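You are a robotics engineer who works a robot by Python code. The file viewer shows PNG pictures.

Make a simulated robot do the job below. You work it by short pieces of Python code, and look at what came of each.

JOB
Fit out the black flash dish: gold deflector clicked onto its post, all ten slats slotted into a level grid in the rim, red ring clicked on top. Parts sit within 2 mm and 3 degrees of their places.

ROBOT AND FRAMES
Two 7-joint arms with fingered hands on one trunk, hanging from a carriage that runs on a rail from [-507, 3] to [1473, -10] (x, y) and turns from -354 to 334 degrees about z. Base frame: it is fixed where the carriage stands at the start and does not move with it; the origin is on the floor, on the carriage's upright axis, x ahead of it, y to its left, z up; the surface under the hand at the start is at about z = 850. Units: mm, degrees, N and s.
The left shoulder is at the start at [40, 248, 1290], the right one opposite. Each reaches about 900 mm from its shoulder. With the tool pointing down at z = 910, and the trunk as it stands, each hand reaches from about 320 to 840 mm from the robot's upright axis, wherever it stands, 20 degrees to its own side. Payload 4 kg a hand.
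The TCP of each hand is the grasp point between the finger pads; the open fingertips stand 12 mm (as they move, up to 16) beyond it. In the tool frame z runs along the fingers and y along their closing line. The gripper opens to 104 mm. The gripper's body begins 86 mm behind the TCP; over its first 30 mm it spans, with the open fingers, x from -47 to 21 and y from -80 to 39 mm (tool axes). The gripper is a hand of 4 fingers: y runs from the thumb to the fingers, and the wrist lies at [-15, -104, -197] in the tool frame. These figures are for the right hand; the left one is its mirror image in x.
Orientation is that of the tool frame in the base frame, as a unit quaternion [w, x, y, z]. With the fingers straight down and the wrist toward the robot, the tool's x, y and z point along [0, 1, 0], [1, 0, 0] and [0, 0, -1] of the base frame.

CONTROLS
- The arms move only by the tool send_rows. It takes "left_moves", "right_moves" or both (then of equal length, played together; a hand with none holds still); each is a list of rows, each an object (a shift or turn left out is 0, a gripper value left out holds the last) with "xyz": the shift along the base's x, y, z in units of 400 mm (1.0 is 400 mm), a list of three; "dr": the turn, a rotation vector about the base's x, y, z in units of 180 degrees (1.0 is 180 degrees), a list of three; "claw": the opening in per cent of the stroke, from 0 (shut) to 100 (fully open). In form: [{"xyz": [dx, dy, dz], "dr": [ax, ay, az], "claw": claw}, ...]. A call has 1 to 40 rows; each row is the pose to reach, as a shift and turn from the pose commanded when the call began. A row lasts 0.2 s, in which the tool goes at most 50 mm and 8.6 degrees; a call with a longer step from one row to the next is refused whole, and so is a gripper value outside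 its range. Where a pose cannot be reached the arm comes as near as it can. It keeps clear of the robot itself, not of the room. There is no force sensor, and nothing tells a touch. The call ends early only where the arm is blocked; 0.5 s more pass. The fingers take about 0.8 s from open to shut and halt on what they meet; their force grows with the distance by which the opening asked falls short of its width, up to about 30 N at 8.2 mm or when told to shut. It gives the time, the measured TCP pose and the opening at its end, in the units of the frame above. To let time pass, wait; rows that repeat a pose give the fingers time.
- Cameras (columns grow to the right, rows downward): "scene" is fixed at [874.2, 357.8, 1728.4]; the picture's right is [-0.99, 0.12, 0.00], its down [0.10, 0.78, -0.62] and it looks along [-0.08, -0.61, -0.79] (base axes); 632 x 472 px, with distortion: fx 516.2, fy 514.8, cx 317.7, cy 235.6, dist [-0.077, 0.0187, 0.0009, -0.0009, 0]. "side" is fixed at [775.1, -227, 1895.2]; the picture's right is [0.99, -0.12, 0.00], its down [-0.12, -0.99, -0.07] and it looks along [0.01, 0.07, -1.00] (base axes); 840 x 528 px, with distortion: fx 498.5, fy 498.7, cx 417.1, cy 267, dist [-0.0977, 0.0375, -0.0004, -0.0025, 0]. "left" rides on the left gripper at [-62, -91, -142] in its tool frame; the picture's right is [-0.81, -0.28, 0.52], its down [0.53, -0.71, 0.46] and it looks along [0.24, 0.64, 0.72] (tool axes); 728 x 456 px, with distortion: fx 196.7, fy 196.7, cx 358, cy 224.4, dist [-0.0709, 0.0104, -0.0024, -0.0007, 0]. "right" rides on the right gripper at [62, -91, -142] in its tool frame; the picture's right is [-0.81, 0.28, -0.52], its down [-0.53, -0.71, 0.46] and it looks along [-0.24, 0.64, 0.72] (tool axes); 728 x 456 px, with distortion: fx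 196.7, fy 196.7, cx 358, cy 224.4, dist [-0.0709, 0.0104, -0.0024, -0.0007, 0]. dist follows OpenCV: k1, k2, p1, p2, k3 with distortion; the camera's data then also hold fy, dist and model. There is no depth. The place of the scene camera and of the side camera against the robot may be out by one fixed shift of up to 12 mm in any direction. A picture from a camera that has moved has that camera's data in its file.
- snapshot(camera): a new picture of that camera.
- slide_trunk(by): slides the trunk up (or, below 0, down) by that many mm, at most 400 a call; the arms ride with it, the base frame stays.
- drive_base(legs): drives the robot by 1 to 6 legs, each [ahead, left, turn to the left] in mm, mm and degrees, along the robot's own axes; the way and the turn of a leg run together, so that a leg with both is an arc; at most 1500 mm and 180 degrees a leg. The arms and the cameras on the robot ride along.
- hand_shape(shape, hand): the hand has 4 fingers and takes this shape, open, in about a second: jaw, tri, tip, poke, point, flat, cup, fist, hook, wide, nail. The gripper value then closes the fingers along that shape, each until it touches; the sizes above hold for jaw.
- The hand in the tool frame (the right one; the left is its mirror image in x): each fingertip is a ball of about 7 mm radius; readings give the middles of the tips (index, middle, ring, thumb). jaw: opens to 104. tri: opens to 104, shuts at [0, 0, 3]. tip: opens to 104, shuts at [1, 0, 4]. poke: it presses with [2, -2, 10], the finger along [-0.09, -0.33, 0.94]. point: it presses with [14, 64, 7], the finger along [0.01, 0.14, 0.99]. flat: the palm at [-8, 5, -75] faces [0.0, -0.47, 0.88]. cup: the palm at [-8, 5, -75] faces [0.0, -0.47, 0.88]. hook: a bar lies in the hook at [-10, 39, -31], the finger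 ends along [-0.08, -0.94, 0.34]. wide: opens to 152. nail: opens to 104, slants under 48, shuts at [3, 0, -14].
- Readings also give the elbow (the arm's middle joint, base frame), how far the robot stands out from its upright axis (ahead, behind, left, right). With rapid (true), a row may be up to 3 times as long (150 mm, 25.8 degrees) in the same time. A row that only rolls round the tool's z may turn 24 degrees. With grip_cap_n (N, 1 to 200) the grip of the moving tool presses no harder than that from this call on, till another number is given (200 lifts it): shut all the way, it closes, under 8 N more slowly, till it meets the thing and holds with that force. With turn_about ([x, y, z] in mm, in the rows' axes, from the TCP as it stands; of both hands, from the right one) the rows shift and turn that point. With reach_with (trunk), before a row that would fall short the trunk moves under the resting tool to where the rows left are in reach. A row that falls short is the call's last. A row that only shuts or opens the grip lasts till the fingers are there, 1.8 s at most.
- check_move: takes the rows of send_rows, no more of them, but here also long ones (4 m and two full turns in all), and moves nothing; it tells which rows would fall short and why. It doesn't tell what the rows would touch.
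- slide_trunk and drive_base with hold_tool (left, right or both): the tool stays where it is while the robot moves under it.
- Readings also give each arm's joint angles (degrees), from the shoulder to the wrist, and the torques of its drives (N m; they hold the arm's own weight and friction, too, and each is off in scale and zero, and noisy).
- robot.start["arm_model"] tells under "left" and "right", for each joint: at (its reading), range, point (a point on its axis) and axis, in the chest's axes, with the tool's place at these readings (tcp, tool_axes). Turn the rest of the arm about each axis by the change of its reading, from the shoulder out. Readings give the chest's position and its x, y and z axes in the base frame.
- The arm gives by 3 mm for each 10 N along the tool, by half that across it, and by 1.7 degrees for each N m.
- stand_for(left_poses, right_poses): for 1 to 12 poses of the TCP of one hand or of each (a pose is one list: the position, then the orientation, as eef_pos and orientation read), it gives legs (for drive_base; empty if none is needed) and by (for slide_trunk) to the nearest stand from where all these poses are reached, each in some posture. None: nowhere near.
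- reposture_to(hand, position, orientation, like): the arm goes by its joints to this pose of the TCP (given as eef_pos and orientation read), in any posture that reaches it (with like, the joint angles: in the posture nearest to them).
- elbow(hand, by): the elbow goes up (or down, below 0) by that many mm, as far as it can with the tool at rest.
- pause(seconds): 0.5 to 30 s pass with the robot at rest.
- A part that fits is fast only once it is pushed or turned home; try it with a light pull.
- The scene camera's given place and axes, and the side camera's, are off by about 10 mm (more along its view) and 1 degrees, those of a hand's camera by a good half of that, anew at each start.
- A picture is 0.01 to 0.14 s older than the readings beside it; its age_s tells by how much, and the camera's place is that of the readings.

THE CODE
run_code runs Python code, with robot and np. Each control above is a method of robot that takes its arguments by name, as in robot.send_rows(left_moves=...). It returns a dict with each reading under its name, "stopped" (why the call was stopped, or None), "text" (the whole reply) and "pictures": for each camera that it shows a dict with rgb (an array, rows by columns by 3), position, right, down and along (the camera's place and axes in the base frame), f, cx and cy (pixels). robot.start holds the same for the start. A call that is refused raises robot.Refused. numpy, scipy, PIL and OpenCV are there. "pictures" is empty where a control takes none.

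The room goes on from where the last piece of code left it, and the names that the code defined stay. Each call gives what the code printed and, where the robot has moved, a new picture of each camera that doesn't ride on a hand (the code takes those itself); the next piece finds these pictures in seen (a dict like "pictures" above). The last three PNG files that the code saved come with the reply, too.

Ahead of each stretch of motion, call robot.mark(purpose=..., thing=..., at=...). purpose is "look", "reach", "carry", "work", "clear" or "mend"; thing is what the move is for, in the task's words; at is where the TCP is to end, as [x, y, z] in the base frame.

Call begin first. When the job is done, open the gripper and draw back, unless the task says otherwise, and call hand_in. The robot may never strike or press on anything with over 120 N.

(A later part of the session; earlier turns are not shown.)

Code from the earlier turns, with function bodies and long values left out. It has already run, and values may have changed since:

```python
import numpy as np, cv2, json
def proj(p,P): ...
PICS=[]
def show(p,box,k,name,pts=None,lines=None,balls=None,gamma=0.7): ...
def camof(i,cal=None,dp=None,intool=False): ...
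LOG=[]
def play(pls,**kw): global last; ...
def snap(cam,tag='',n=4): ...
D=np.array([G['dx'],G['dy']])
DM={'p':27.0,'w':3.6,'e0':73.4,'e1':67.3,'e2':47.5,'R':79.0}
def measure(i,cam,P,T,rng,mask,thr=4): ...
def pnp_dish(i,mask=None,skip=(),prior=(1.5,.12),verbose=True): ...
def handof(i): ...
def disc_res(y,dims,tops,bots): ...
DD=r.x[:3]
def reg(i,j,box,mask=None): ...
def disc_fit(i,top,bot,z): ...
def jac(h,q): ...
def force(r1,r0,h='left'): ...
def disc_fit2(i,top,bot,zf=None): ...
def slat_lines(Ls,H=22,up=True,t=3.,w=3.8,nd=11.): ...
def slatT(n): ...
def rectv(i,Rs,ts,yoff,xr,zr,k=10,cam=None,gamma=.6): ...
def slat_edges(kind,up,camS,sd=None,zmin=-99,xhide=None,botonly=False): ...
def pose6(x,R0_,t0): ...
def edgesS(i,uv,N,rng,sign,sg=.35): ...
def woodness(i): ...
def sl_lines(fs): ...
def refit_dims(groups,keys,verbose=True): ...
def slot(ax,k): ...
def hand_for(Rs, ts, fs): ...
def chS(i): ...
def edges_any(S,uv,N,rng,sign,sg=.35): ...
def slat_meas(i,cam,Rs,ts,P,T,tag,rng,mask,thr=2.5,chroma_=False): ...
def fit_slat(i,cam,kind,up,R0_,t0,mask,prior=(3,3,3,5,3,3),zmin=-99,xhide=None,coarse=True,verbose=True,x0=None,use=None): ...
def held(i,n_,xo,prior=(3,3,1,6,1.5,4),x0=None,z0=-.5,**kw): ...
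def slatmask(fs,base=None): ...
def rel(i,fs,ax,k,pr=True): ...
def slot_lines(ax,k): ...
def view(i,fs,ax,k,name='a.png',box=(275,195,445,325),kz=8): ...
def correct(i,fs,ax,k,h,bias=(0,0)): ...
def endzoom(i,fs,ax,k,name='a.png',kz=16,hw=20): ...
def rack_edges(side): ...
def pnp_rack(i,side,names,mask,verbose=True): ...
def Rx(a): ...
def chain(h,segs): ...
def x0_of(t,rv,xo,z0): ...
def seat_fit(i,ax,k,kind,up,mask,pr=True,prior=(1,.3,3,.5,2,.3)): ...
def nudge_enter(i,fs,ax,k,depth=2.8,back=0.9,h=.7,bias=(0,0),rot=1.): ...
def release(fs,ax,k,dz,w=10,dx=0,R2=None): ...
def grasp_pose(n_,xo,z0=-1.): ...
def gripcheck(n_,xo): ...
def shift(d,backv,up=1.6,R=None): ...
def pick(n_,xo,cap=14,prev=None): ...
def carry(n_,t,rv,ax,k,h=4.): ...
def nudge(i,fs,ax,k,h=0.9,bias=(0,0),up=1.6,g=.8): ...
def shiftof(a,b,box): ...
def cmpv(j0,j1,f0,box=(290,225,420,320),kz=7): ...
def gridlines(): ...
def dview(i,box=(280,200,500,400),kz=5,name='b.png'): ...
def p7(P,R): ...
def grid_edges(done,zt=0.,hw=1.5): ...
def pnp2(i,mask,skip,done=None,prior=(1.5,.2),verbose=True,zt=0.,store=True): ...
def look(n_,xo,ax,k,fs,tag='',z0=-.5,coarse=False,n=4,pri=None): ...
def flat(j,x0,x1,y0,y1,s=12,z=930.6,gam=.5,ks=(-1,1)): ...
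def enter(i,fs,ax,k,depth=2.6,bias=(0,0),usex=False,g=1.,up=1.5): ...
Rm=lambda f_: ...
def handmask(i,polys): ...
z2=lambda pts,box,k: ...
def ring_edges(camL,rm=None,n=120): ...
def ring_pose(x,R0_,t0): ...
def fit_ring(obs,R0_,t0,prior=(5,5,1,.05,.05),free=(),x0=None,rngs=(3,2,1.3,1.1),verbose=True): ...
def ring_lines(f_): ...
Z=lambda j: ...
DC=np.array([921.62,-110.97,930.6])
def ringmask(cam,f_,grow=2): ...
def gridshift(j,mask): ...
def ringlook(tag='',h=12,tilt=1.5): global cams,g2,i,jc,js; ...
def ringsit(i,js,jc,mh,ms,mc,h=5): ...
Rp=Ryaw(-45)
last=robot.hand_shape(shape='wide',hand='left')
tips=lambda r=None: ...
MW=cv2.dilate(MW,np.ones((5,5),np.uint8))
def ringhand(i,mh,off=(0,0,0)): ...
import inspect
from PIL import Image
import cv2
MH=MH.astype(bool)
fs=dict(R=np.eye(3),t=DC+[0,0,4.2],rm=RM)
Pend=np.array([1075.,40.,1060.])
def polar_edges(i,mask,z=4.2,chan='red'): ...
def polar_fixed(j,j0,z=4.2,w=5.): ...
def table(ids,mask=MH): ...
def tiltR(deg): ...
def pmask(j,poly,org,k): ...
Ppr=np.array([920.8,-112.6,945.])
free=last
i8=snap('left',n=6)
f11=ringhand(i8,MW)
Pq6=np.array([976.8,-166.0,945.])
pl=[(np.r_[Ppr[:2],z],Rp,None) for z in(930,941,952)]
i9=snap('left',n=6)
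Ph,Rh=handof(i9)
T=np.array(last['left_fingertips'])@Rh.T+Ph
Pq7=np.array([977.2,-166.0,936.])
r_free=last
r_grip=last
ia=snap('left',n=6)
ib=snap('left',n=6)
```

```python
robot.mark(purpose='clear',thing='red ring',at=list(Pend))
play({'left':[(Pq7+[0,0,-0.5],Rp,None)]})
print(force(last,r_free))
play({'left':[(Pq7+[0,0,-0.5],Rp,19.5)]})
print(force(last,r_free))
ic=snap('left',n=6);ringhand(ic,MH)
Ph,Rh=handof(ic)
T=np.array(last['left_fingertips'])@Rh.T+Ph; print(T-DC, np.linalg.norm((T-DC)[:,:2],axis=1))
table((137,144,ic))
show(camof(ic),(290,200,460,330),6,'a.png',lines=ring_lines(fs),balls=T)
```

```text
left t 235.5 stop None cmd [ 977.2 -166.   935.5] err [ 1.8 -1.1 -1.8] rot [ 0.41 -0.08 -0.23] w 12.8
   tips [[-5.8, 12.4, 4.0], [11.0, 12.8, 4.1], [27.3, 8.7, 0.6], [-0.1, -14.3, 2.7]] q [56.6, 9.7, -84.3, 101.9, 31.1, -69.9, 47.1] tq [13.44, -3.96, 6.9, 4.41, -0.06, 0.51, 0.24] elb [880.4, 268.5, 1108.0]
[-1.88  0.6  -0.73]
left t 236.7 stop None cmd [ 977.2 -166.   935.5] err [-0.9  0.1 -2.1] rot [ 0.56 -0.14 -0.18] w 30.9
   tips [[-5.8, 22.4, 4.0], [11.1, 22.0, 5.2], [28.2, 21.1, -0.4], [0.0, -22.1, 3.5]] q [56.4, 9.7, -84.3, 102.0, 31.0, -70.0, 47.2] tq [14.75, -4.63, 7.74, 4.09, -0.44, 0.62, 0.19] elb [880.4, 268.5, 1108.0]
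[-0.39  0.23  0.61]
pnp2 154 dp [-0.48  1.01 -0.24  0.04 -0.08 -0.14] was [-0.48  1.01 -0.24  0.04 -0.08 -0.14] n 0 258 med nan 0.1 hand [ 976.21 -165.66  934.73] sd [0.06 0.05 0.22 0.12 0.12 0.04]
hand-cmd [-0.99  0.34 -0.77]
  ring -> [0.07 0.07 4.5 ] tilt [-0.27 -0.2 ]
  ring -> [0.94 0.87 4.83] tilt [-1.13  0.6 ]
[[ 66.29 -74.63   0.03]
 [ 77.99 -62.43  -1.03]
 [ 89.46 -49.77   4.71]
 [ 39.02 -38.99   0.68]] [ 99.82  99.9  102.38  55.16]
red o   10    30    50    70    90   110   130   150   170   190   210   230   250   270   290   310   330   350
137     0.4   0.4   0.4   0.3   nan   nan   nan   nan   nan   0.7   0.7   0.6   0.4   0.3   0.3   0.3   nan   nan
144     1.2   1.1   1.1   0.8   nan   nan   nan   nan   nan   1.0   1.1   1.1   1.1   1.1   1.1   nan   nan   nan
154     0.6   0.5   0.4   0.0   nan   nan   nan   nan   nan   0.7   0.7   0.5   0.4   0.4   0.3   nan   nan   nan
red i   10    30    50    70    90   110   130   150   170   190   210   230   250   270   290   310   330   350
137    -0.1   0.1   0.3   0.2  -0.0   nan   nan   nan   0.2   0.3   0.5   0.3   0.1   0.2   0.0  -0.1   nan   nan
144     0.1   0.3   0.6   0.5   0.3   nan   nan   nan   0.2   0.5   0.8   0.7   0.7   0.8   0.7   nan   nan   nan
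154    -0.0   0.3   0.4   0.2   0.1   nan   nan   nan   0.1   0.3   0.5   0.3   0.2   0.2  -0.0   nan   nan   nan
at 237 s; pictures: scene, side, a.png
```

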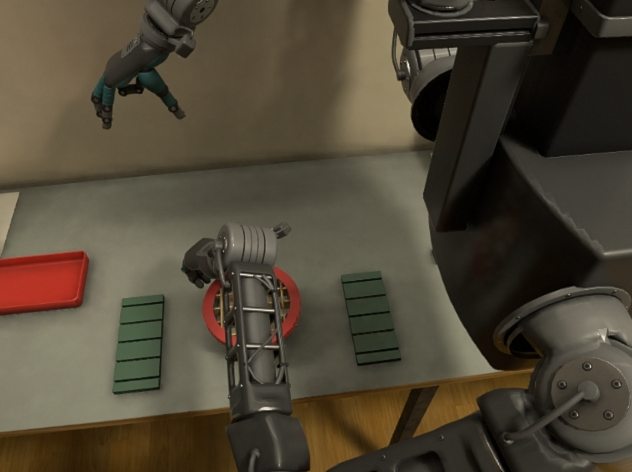

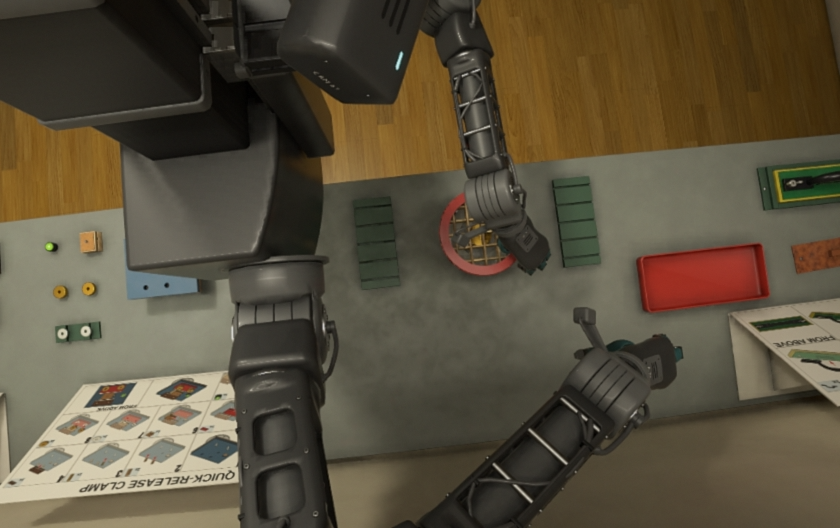

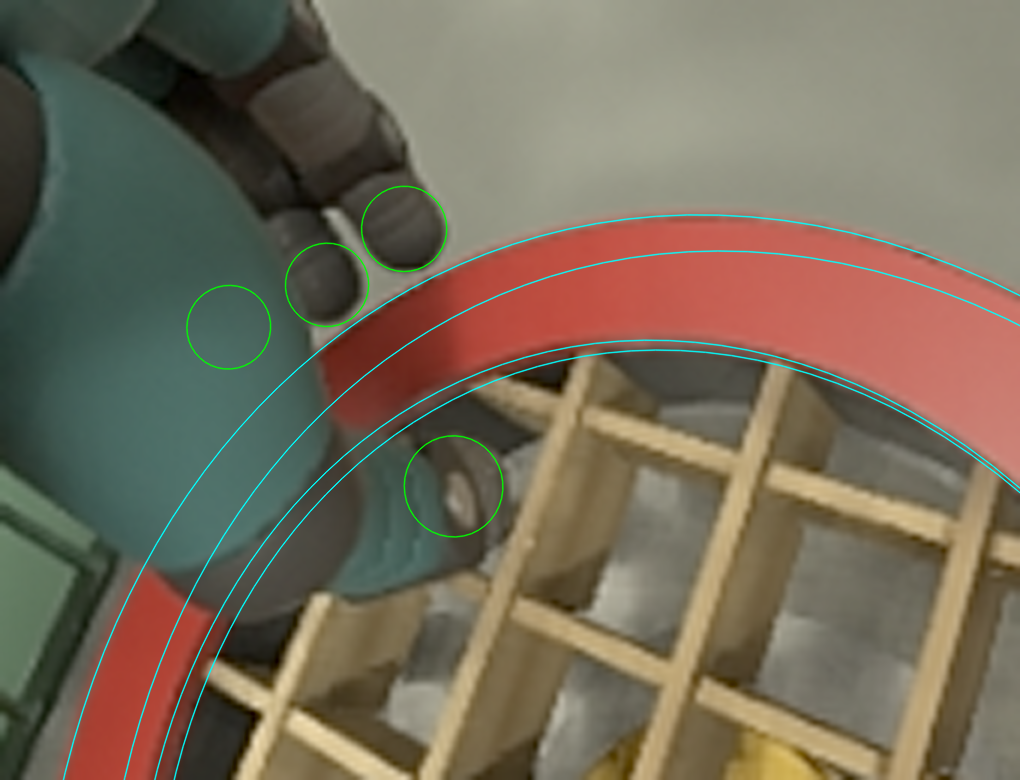

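```python
play({'left':[(Pq7+[0,0,z],Rp,None) for z in(4,11,21,34)]})
id_=snap('left',n=6);ringhand(id_,MH)
table((137,140,id_))
show(camof(id_),(270,210,560,456),4,'a.png',lines=ring_lines(fs))
```

```text
left t 237.9 stop None cmd [ 977.2 -166.   970. ] err [-0.4  0.2 -2.1] rot [ 0.56 -0.14 -0.18] w 31.2
   tips [[-5.8, 22.4, 4.0], [11.1, 22.0, 5.2], [28.2, 21.1, -0.4], [0.0, -22.1, 3.5]] q [58.6, 9.4, -81.7, 104.3, 33.8, -73.7, 46.7] tq [15.0, -4.61, 7.92, 3.54, -0.34, 0.55, 0.13] elb [890.2, 264.1, 1123.0]
pnp2 155 dp [-0.6   0.01  0.44  0.01 -0.08 -0.08] was [-0.6   0.01  0.44  0.01 -0.08 -0.08] n 0 292 med nan 0.1 hand [ 976.91 -165.35  969.13] sd [0.12 0.1  0.24 0.13 0.15 0.04]
hand-cmd [-0.29  0.65 -0.87]
  ring -> [1.01 0.11 4.38] tilt [-0.24  0.74]
  ring -> [1.15 0.54 4.77] tilt [-0.77  1.16]
red o   10    30    50    70    90   110   130   150   170   190   210   230   250   270   290   310   330   350
137     0.4   0.4   0.4   0.3   nan   nan   nan   nan   nan   0.7   0.7   0.6   0.4   0.3   0.3   0.3   nan   nan
140     0.9   0.9   0.7   0.7   nan   nan   nan   nan   0.8   0.9   1.0   1.1   1.0   0.9   0.9   1.0   nan   nan
155     0.4   0.3   0.3   0.2   nan   nan   nan   nan   0.6   0.8   0.8   0.7   0.4   0.3   0.2   0.4   nan   nan
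red i   10    30    50    70    90   110   130   150   170   190   210   230   250   270   290   310   330   350
137    -0.1   0.1   0.3   0.2  -0.0   nan   nan   nan   0.2   0.3   0.5   0.3   0.1   0.2   0.0  -0.1   nan   nan
140    -0.0   0.3   0.3   0.3   0.0   nan   nan   0.7   0.3   0.5   0.8   0.6   0.6   0.7   0.6   0.7   nan   nan
155    -0.3   0.1   0.1   0.1  -0.1   nan   nan   0.5   0.2   0.3   0.4   0.3   0.2   0.1  -0.0   0.1   nan   nan
at 238 s; pictures: scene, side, a.png
```

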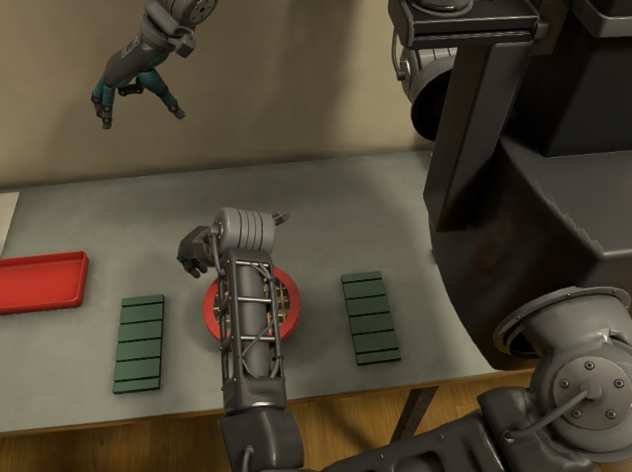

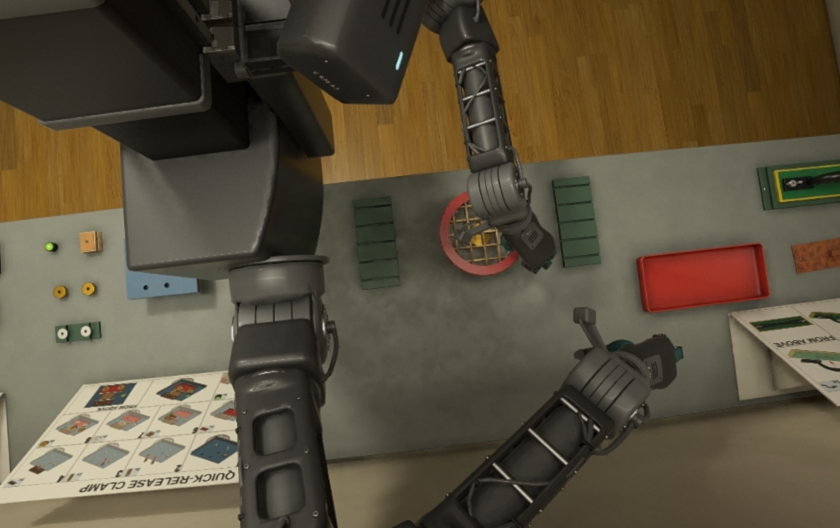

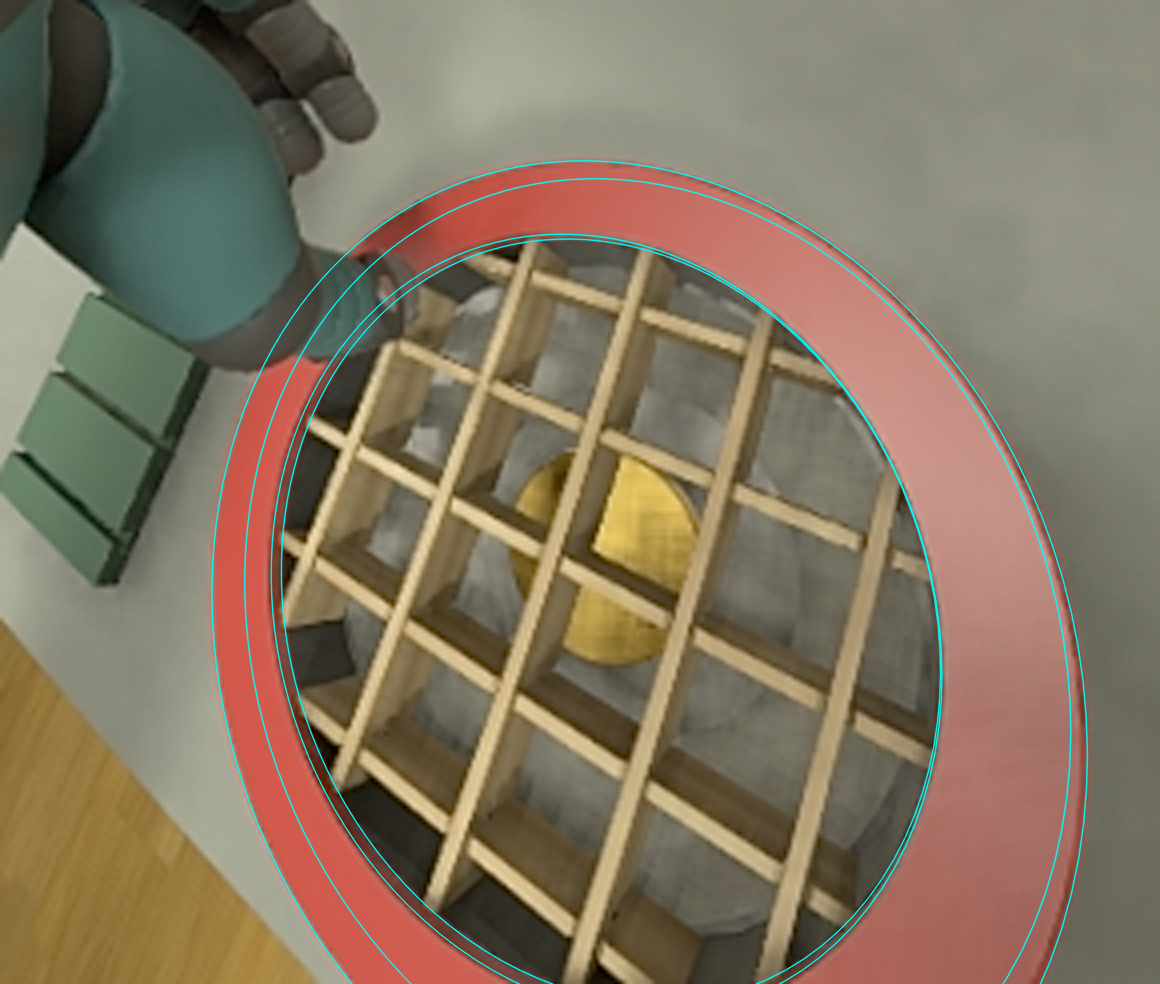

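```python
for n_,(h,P_,R_,r) in enumerate(LOG[:32]):
    print(n_,h,P_.round(1),r['clock'],r.get(h+'_shape'),r[h+'_grip_width'],(np.array(r[h+'_eef_pos'])-P_).round(1))
for n_ in range(0,45):
    p=PICS[n_];rd=p.get('read') or {}
    print(n_,p['cam'],p['tag'],np.array(p['position']).round(1),rd.get('clock') if isinstance(rd,dict) else None,'dp' in p)
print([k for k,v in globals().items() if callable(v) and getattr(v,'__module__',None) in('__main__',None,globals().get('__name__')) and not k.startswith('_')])
print(DM)
```

```text
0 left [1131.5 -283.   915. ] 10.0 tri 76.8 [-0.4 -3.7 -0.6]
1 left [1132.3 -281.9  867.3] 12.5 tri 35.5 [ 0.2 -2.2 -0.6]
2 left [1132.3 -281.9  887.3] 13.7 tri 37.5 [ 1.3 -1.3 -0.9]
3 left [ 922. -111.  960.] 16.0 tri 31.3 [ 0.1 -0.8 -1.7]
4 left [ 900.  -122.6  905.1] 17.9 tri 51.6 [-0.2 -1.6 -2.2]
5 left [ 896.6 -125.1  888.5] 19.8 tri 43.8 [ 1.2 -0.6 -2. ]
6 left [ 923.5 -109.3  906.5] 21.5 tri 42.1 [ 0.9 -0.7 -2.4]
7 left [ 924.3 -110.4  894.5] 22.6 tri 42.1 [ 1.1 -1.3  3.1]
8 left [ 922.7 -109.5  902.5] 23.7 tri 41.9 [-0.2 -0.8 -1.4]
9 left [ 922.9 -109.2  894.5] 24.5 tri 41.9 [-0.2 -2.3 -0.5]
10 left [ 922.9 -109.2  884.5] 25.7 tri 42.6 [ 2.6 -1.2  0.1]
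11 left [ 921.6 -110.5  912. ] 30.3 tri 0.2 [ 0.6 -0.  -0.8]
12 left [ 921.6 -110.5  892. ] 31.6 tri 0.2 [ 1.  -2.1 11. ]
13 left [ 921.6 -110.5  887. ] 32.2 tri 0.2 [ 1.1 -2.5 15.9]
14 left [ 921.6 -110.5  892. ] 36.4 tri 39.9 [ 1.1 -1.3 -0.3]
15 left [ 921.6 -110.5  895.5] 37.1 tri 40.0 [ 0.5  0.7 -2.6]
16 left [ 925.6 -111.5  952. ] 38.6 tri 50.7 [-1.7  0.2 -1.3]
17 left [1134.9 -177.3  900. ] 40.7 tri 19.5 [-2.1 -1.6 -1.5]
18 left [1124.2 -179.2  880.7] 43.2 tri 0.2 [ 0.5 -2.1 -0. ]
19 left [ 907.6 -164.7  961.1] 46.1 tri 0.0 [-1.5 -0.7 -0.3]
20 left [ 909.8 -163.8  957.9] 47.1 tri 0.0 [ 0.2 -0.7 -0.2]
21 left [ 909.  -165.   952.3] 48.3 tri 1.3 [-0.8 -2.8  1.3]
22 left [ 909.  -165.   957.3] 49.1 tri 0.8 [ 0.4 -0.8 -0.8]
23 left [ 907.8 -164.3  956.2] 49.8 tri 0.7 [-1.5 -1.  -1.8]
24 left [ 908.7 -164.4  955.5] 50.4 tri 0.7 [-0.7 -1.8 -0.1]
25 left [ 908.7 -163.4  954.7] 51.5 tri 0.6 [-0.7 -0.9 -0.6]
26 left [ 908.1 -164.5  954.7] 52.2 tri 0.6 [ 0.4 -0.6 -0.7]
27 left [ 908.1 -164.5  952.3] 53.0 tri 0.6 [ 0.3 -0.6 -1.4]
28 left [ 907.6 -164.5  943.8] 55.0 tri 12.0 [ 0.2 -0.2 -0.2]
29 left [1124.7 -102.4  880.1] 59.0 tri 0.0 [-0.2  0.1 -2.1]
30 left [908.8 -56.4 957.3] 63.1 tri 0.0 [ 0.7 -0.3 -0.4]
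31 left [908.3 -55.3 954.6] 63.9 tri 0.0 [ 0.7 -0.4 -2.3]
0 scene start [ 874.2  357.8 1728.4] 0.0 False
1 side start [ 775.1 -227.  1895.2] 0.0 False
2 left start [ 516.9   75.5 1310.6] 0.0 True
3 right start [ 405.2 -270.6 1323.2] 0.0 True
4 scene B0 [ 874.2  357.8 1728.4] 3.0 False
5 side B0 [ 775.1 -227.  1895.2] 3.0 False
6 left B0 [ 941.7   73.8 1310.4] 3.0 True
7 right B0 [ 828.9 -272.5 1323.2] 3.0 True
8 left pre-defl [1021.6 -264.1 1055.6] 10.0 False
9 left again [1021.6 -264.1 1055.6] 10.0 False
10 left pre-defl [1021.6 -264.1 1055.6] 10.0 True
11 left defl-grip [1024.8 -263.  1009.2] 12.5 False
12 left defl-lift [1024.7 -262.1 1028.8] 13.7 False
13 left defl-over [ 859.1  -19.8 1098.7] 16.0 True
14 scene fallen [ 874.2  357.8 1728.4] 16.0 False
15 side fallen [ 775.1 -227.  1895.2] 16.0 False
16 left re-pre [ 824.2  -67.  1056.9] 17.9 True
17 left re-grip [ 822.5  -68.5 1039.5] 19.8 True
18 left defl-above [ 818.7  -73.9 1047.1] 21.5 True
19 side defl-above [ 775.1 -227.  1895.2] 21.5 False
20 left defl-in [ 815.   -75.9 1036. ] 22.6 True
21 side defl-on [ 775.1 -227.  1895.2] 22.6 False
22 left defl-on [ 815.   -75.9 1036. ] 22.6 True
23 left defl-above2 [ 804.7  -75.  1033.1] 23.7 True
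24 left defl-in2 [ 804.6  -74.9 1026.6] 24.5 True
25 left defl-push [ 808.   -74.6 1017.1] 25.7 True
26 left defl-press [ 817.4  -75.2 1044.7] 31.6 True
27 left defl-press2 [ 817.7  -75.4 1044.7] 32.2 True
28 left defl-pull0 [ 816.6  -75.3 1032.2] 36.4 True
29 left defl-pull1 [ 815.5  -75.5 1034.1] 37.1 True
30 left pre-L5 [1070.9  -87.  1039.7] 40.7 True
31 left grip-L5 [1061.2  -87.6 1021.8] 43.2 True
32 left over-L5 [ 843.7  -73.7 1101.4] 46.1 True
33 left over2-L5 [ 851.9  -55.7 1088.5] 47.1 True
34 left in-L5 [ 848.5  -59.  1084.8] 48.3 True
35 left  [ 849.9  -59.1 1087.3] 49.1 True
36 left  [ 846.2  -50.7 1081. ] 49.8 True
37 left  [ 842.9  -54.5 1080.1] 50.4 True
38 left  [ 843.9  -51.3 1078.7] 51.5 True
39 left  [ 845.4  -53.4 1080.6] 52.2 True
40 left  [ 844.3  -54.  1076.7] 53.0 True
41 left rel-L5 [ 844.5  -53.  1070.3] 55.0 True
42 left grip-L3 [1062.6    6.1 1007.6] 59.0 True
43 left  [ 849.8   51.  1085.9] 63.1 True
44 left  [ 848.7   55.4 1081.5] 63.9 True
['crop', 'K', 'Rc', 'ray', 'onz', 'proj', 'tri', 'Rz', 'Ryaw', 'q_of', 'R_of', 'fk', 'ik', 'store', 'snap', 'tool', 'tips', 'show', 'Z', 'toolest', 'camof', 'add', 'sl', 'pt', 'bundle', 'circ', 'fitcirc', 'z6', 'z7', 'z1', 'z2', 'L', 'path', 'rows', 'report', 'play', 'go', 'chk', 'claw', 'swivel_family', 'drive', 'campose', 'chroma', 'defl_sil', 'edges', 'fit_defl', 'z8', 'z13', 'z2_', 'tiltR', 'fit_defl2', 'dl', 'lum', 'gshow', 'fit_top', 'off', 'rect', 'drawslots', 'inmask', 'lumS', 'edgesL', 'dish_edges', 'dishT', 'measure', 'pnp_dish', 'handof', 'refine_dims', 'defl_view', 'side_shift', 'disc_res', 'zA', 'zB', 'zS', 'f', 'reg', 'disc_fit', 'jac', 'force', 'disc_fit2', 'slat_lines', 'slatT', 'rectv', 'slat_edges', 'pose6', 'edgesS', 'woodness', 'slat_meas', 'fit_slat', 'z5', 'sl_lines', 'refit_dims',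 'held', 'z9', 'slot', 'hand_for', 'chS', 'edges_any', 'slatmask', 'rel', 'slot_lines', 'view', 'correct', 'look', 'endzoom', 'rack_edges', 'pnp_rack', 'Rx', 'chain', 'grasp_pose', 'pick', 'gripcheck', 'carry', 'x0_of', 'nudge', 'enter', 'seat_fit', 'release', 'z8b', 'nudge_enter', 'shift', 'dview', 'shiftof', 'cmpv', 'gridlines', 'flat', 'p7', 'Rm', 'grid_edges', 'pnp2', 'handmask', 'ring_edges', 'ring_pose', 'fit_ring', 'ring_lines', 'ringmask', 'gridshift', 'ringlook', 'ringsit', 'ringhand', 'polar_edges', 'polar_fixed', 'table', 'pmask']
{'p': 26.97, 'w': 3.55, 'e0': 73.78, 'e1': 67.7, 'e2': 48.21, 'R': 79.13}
at 238 s; pictures: none, as the robot has not moved
```

```python
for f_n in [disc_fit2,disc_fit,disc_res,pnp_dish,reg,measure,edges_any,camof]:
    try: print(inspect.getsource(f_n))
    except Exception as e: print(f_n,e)
ims=[]
for n_ in(24,25,27,28,29,32,33,43):
    c=camof(n_);u=proj(c,np.array([[DC[0],DC[1],893.]]))[0]
    ims.append(show(c,(int(u[0])-50,int(u[1])-50,int(u[0])+50,int(u[1])+50),4,None))
print([a.shape for a in ims])
Image.fromarray(np.vstack([np.hstack(ims[:4]),np.hstack(ims[4:])])).save('a.png')
```

```text
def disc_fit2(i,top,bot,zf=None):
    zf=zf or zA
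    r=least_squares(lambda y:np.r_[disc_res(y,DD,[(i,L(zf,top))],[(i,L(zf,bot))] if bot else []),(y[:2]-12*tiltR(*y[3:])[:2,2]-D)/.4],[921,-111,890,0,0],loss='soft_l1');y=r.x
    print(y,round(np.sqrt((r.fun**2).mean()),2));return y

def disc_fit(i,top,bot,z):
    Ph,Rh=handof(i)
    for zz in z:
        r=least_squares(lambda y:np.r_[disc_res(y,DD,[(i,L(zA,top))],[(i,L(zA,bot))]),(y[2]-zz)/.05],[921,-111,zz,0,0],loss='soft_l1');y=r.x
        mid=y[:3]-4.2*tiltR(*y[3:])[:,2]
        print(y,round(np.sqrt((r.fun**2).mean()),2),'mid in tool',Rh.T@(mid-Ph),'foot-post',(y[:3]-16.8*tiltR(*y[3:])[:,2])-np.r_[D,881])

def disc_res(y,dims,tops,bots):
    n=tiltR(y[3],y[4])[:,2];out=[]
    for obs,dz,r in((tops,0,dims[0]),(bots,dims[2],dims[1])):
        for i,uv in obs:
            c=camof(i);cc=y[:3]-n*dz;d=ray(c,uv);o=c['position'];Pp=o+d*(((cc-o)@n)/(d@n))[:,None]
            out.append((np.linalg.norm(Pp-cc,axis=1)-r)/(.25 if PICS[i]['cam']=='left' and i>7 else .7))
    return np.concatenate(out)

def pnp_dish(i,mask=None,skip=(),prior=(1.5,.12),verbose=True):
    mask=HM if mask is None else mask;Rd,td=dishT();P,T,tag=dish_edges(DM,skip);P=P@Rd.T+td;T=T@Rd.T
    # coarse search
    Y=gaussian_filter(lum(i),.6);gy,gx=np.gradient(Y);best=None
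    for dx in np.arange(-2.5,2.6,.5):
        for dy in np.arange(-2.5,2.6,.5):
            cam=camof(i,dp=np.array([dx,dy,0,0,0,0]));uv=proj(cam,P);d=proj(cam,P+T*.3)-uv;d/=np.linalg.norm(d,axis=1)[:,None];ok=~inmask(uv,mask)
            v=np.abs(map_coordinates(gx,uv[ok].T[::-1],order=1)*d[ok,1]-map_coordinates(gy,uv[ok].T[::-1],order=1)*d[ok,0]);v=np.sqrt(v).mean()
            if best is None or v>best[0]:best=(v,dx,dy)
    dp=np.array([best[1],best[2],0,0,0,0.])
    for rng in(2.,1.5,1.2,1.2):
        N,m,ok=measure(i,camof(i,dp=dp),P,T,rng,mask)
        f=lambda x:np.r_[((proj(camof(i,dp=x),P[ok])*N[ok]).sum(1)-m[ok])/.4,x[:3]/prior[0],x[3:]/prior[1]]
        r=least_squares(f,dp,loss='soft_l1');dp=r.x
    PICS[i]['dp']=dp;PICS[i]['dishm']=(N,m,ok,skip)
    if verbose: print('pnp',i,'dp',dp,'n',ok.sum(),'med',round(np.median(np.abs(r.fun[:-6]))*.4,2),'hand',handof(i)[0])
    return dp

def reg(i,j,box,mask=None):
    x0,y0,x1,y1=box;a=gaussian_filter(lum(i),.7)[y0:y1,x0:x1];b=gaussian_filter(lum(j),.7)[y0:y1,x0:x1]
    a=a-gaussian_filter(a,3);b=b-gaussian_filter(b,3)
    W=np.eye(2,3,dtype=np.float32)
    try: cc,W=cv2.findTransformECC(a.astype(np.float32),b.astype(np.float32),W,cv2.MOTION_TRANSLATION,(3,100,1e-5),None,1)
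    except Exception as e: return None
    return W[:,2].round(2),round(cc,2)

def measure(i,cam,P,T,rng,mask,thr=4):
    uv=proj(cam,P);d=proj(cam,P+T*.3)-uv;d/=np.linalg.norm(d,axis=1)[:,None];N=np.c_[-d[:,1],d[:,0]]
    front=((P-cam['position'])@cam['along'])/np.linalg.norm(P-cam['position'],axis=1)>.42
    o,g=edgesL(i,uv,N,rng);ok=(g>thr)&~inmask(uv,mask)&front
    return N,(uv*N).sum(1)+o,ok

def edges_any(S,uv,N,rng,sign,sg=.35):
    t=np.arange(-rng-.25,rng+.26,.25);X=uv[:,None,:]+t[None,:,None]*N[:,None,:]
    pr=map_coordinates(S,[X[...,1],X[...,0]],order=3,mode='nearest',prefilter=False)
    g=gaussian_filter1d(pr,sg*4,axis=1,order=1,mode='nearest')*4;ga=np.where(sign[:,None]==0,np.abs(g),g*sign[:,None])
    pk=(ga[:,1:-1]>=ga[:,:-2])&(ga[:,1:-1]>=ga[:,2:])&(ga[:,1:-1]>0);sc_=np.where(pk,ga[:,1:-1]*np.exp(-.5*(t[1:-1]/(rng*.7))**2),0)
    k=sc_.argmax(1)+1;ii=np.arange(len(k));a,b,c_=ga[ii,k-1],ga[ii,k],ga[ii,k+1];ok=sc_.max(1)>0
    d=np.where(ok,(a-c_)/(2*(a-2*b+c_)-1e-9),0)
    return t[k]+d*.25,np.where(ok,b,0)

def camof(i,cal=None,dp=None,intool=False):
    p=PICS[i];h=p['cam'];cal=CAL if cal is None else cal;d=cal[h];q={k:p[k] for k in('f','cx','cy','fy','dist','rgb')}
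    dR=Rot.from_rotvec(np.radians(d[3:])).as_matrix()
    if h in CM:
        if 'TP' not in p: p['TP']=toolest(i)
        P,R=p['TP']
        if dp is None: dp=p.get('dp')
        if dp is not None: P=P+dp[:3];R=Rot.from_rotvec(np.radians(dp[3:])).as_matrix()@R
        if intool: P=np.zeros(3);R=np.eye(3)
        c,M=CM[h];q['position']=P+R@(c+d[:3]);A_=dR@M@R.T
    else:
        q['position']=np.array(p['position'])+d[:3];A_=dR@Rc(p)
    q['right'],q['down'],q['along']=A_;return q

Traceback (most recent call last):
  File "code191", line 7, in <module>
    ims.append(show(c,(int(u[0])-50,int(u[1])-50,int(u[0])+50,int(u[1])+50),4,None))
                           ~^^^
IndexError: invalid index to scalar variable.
at 238 s; pictures: none, as the robot has not moved
```

```python
def dcrop(n_,k=4,w=50,lines=None):
    c=camof(n_);u=np.array(proj(c,np.array([[DC[0],DC[1],893.]]))).reshape(-1,2)[0]
    a=show(c,(int(u[0])-w,int(u[1])-w,int(u[0])+w,int(u[1])+w),k,None,lines=lines)
    out=np.zeros((2*w*k,2*w*k,3),np.uint8);out[:a.shape[0],:a.shape[1]]=a;cv2.putText(out,str(n_),(5,20),0,.7,(255,255,255),2);return out
ims=[dcrop(n_) for n_ in(24,25,27,28,29,30,32,33,34,41,43,44)]
Image.fromarray(np.vstack([np.hstack(ims[:4]),np.hstack(ims[4:8]),np.hstack(ims[8:])])).save('a.png')
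print(DD,D, [ (k,globals()[k]) for k in ('y24','y25','y26','y27','y28','y29','YD') if k in globals()])
```

```text
[23.82 23.64  8.38] [ 921.62 -110.97] []
at 238 s; pictures: a.png
```

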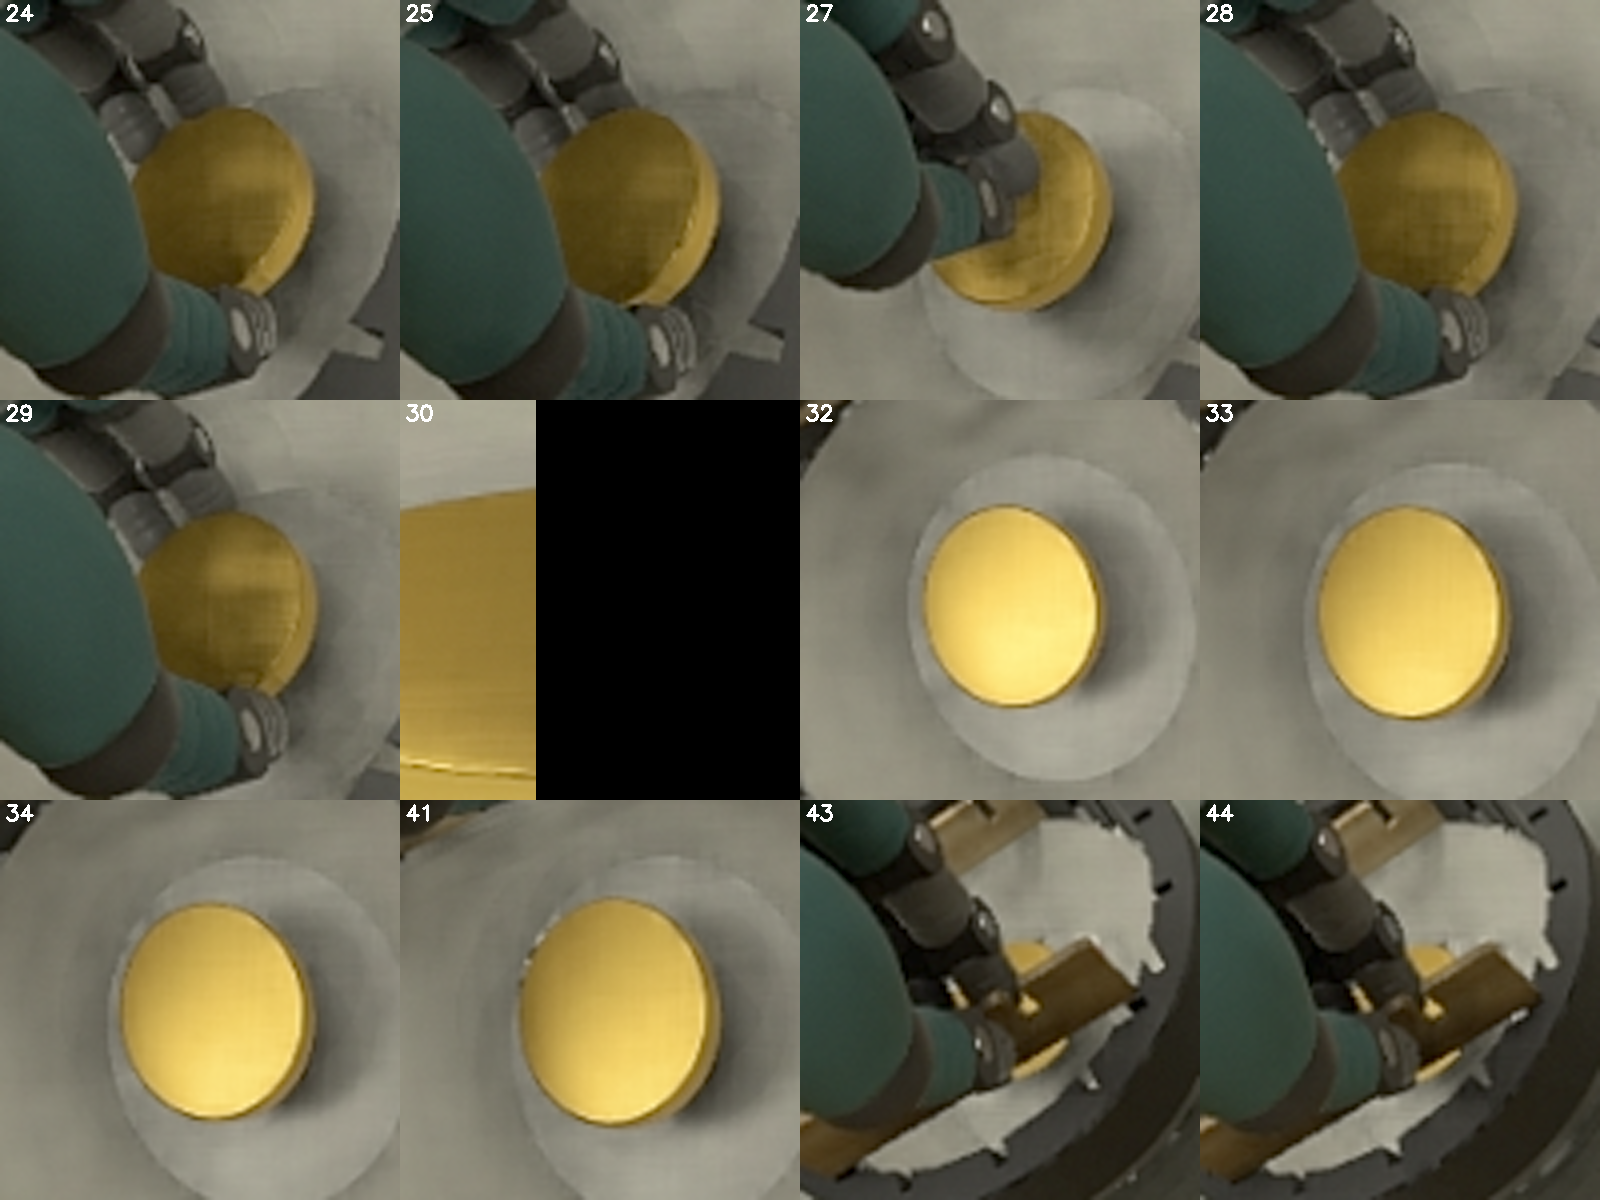

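```python
for n_ in range(18,118):
    p=PICS[n_]
    if p['cam']=='left':
        d=np.array(p['position'])-np.r_[D,892]
        print(n_,p['tag'],d.round(0),'dishm' in p,p.get('dishm',[0,0,0,()])[3] if 'dishm' in p else '',p.get('nuse'))
A=show(camof(27),(250,130,530,410),3,None);B=show(camof(29),(250,130,530,410),3,None);C=show(camof(28),(250,130,530,410),3,None);E=show(camof(33),(250,170,530,450),3,None)
Image.fromarray(np.vstack([np.hstack([A,B]),np.hstack([C,E])])).save('a.png')
```

```text
18 defl-above [-103.   37.  155.] True () 1
20 defl-in [-107.   35.  144.] True () 1
22 defl-on [-107.   35.  144.] True () 2
23 defl-above2 [-117.   36.  141.] True () 2
24 defl-in2 [-117.   36.  135.] True () 2
25 defl-push [-114.   36.  125.] True () 2
26 defl-press [-104.   36.  153.] True () 2
27 defl-press2 [-104.   36.  153.] True () 2
28 defl-pull0 [-105.   36.  140.] True () 2
29 defl-pull1 [-106.   35.  142.] True () 2
30 pre-L5 [149.  24. 148.] False  2
31 grip-L5 [140.  23. 130.] False  2
32 over-L5 [-78.  37. 209.] True () 3
33 over2-L5 [-70.  55. 196.] True [('x', -2)] 3
34 in-L5 [-73.  52. 193.] True [('x', -2)] 3
35  [-72.  52. 195.] True [('x', -2)] 3
36  [-75.  60. 189.] True [('x', -2)] 3
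37  [-79.  56. 188.] True [('x', -2)] 3
38  [-78.  60. 187.] True [('x', -2)] 3
39  [-76.  58. 189.] True [('x', -2)] 3
40  [-77.  57. 185.] True [('x', -2)] 3
41 rel-L5 [-77.  58. 178.] True [('x', -2)] 3
42 grip-L3 [141. 117. 116.] False  2
43  [-72. 162. 194.] True [('x', 2)] 3
44  [-73. 166. 190.] True [('x', 2)] 3
45  [-75. 166. 187.] True [('x', 2)] 3
46  [-73. 166. 182.] True [('x', 2)] 3
47 rel [-73. 166. 181.] True [('x', -2), ('x', 2)] 3
48 grip-L1 [142. 191. 117.] False  2
49  [-73.  86. 190.] True [('x', -2), ('x', 2), ('x', -1)] 3
50  [-72.  87. 190.] True [('x', -2), ('x', 2), ('x', -1)] 3
51  [-68.  86. 185.] True [('x', -2), ('x', 2), ('x', -1)] 3
52  [-71.  86. 186.] True [('x', -2), ('x', 2), ('x', -1)] 3
53  [-69.  86. 179.] True [('x', -2), ('x', 2), ('x', -1)] 3
54 rel [-69.  85. 165.] True [('x', -2), ('x', 2), ('x', -1)] 3
55 B-R4 [-290.   87.  201.] False  2
56 grip-R4 [-287.   85.  114.] False  2
57  [-70. 139. 194.] True [('x', -2), ('x', 2), ('x', -1), ('x', 1)] 3
58  [-71. 135. 192.] True [('x', -2), ('x', 2), ('x', -1), ('x', 1)] 3
59  [-73. 135. 190.] True [('x', -2), ('x', 2), ('x', -1), ('x', 1)] 3
60  [-74. 135. 186.] True [('x', -2), ('x', 2), ('x', -1), ('x', 1)] 3
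61 rel [-73. 135. 168.] True [('x', -2), ('x', 2), ('x', -1), ('x', 1)] 3
62 grip-R2 [-287.  161.  113.] False  2
63  [-68. 108. 195.] True [('x', -2), ('x', 2), ('x', -1), ('x', 1), ('x', 0)] 3
64  [-67. 110. 190.] True [('x', -2), ('x', 2), ('x', -1), ('x', 1), ('x', 0)] 3
65  [-68. 112. 188.] True [('x', -2), ('x', 2), ('x', -1), ('x', 1), ('x', 0)] 3
66  [-68. 111. 189.] True [('x', -2), ('x', 2), ('x', -1), ('x', 1), ('x', 0)] 3
67  [-68. 110. 187.] True [('x', -2), ('x', 2), ('x', -1), ('x', 1), ('x', 0)] 3
68  [-69. 110. 183.] True [('x', -2), ('x', 2), ('x', -1), ('x', 1), ('x', 0)] 3
69 rel [-68. 110. 168.] True [('x', -2), ('x', 2), ('x', -1), ('x', 1), ('x', 0)] 3
70 grip-R5 [-288.   46.  115.] False  2
71  [-110.  -71.  196.] True [('x', -2), ('x', 2), ('x', -1), ('x', 1), ('x', 0), ('y', 0)] 3
72  [-110.  -73.  193.] True [('x', -2), ('x', 2), ('x', -1), ('x', 1), ('x', 0), ('y', 0)] 3
73  [-112.  -72.  193.] True [('x', -2), ('x', 2), ('x', -1), ('x', 1), ('x', 0), ('y', 0)] 3
74  [-110.  -71.  188.] True [('x', -2), ('x', 2), ('x', -1), ('x', 1), ('x', 0), ('y', 0)] 3
75 rel [-112.  -71.  177.] True [('x', -2), ('x', 2), ('x', -1), ('x', 1), ('x', 0), ('y', 0)] 3
76 grip-R3 [-287.  124.  115.] False  2
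77  [-56. -74. 195.] True [('x', -2), ('x', 2), ('x', -1), ('x', 1), ('x', 0), ('y', 0), ('y', 2)] 3
78  [-56. -74. 192.] True [('x', -2), ('x', 2), ('x', -1), ('x', 1), ('x', 0), ('y', 0), ('y', 2)] 3
79  [-55. -74. 192.] True [('x', -2), ('x', 2), ('x', -1), ('x', 1), ('x', 0), ('y', 0), ('y', 2)] 3
80  [-57. -74. 191.] True [('x', -2), ('x', 2), ('x', -1), ('x', 1), ('x', 0), ('y', 0), ('y', 2)] 3
81  [-56. -73. 190.] True [('x', -2), ('x', 2), ('x', -1), ('x', 1), ('x', 0), ('y', 0), ('y', 2)] 3
82  [-56. -74. 190.] True [('x', -2), ('x', 2), ('x', -1), ('x', 1), ('x', 0), ('y', 0), ('y', 2)] 3
83  [-55. -74. 189.] True [('x', -2), ('x', 2), ('x', -1), ('x', 1), ('x', 0), ('y', 0), ('y', 2)] 3
84  [-55. -73. 189.] True [('x', -2), ('x', 2), ('x', -1), ('x', 1), ('x', 0), ('y', 0), ('y', 2)] 3
85 rel [-55. -74. 180.] True [('x', -2), ('x', 2), ('x', -1), ('x', 1), ('x', 0), ('y', 0), ('y', 2)] 3
86 grip-R1 [-287.  198.  113.] False  2
87  [-163.  -72.  194.] True [('x', -2), ('x', 2), ('x', -1), ('x', 1), ('x', 0), ('y', 0), ('y', 2), ('y', -2)] 3
88  [-169.  -76.  190.] True [('x', -2), ('x', 2), ('x', -1), ('x', 1), ('x', 0), ('y', 0), ('y', 2), ('y', -2)] 3
89  [-168.  -76.  186.] True [('x', -2), ('x', 2), ('x', -1), ('x', 1), ('x', 0), ('y', 0), ('y', 2), ('y', -2)] 3
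90  [-167.  -77.  184.] True [('x', -2), ('x', 2), ('x', -1), ('x', 1), ('x', 0), ('y', 0), ('y', 2), ('y', -2)] 3
91  [-166.  -78.  181.] True [('x', -2), ('x', 2), ('x', -1), ('x', 1), ('x', 0), ('y', 0), ('y', 2), ('y', -2)] 3
92 rel [-165.  -78.  177.] True [('x', -2), ('x', 2), ('x', -1), ('x', 1), ('x', 0), ('y', 0), ('y', 2), ('y', -2)] 3
93 afterdrive [-17. -78. 201.] True [('x', -2), ('x', 2), ('x', -1), ('x', 1), ('x', 0), ('y', 0), ('y', 2), ('y', -2), ('y', 1), ('y', -1)] 2
94 pre-L4 [143.  83. 124.] False  2
95 grip-L4 [142.  82. 115.] False  2
96  [-82. -73. 196.] True [('x', -2), ('x', 2), ('x', -1), ('x', 1), ('x', 0), ('y', 0), ('y', 2), ('y', -2), ('y', 1)] 3
97  [-82. -71. 194.] True [('x', -2), ('x', 2), ('x', -1), ('x', 1), ('x', 0), ('y', 0), ('y', 2), ('y', -2), ('y', 1)] 3
98  [-83. -71. 191.] True [('x', -2), ('x', 2), ('x', -1), ('x', 1), ('x', 0), ('y', 0), ('y', 2), ('y', -2), ('y', 1)] 3
99  [-84. -70. 189.] True [('x', -2), ('x', 2), ('x', -1), ('x', 1), ('x', 0), ('y', 0), ('y', 2), ('y', -2), ('y', 1)] 3
100 rel [-82. -68. 181.] True [('x', -2), ('x', 2), ('x', -1), ('x', 1), ('x', 0), ('y', 0), ('y', 2), ('y', -2), ('y', 1)] 3
101 grip-L2 [141. 158. 114.] True [('x', -2), ('x', 2), ('x', -1), ('x', 1), ('x', 0), ('y', 0), ('y', 2), ('y', -2), ('y', 1), ('y', -1)] 2
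102  [-137.  -70.  196.] True [('x', -2), ('x', 2), ('x', -1), ('x', 1), ('x', 0), ('y', 0), ('y', 2), ('y', -2), ('y', 1), ('y', -1)] 3
103  [-135.  -71.  193.] True [('x', -2), ('x', 2), ('x', -1), ('x', 1), ('x', 0), ('y', 0), ('y', 2), ('y', -2), ('y', 1), ('y', -1)] 3
104  [-135.  -71.  193.] False  3
105  [-138.  -63.  198.] True [('x', -2), ('x', 2), ('x', -1), ('x', 1), ('x', 0), ('y', 0), ('y', 2), ('y', -2), ('y', 1), ('y', -1)] 3
106  [-139.  -61.  196.] True [('x', -2), ('x', 2), ('x', -1), ('x', 1), ('x', 0), ('y', 0), ('y', 2), ('y', -2), ('y', 1), ('y', -1)] 3
107  [-137.  -66.  194.] True [('x', -2), ('x', 2), ('x', -1), ('x', 1), ('x', 0), ('y', 0), ('y', 2), ('y', -2), ('y', 1), ('y', -1)] 3
108  [-136.  -65.  189.] True [('x', -2), ('x', 2), ('x', -1), ('x', 1), ('x', 0), ('y', 0), ('y', 2), ('y', -2), ('y', 1), ('y', -1)] 3
109  [-137.  -66.  191.] True [('x', -2), ('x', 2), ('x', -1), ('x', 1), ('x', 0), ('y', 0), ('y', 2), ('y', -2), ('y', 1), ('y', -1)] 3
110  [-136.  -66.  185.] False  2
111 rel [-136.  -66.  185.] True [('x', -2), ('x', 2), ('x', -1), ('x', 1), ('x', 0), ('y', 0), ('y', 2), ('y', -2), ('y', 1), ('y', -1)] 3
112 pre-ring [-240.  -44.  123.] False  3
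113 ring-grip [-238.  -43.  106.] False  3
114 ring-lift [-238.  -43.  139.] False  3
115 ring-over [-66. 175. 192.] False  3
at 238 s; pictures: a.png
```

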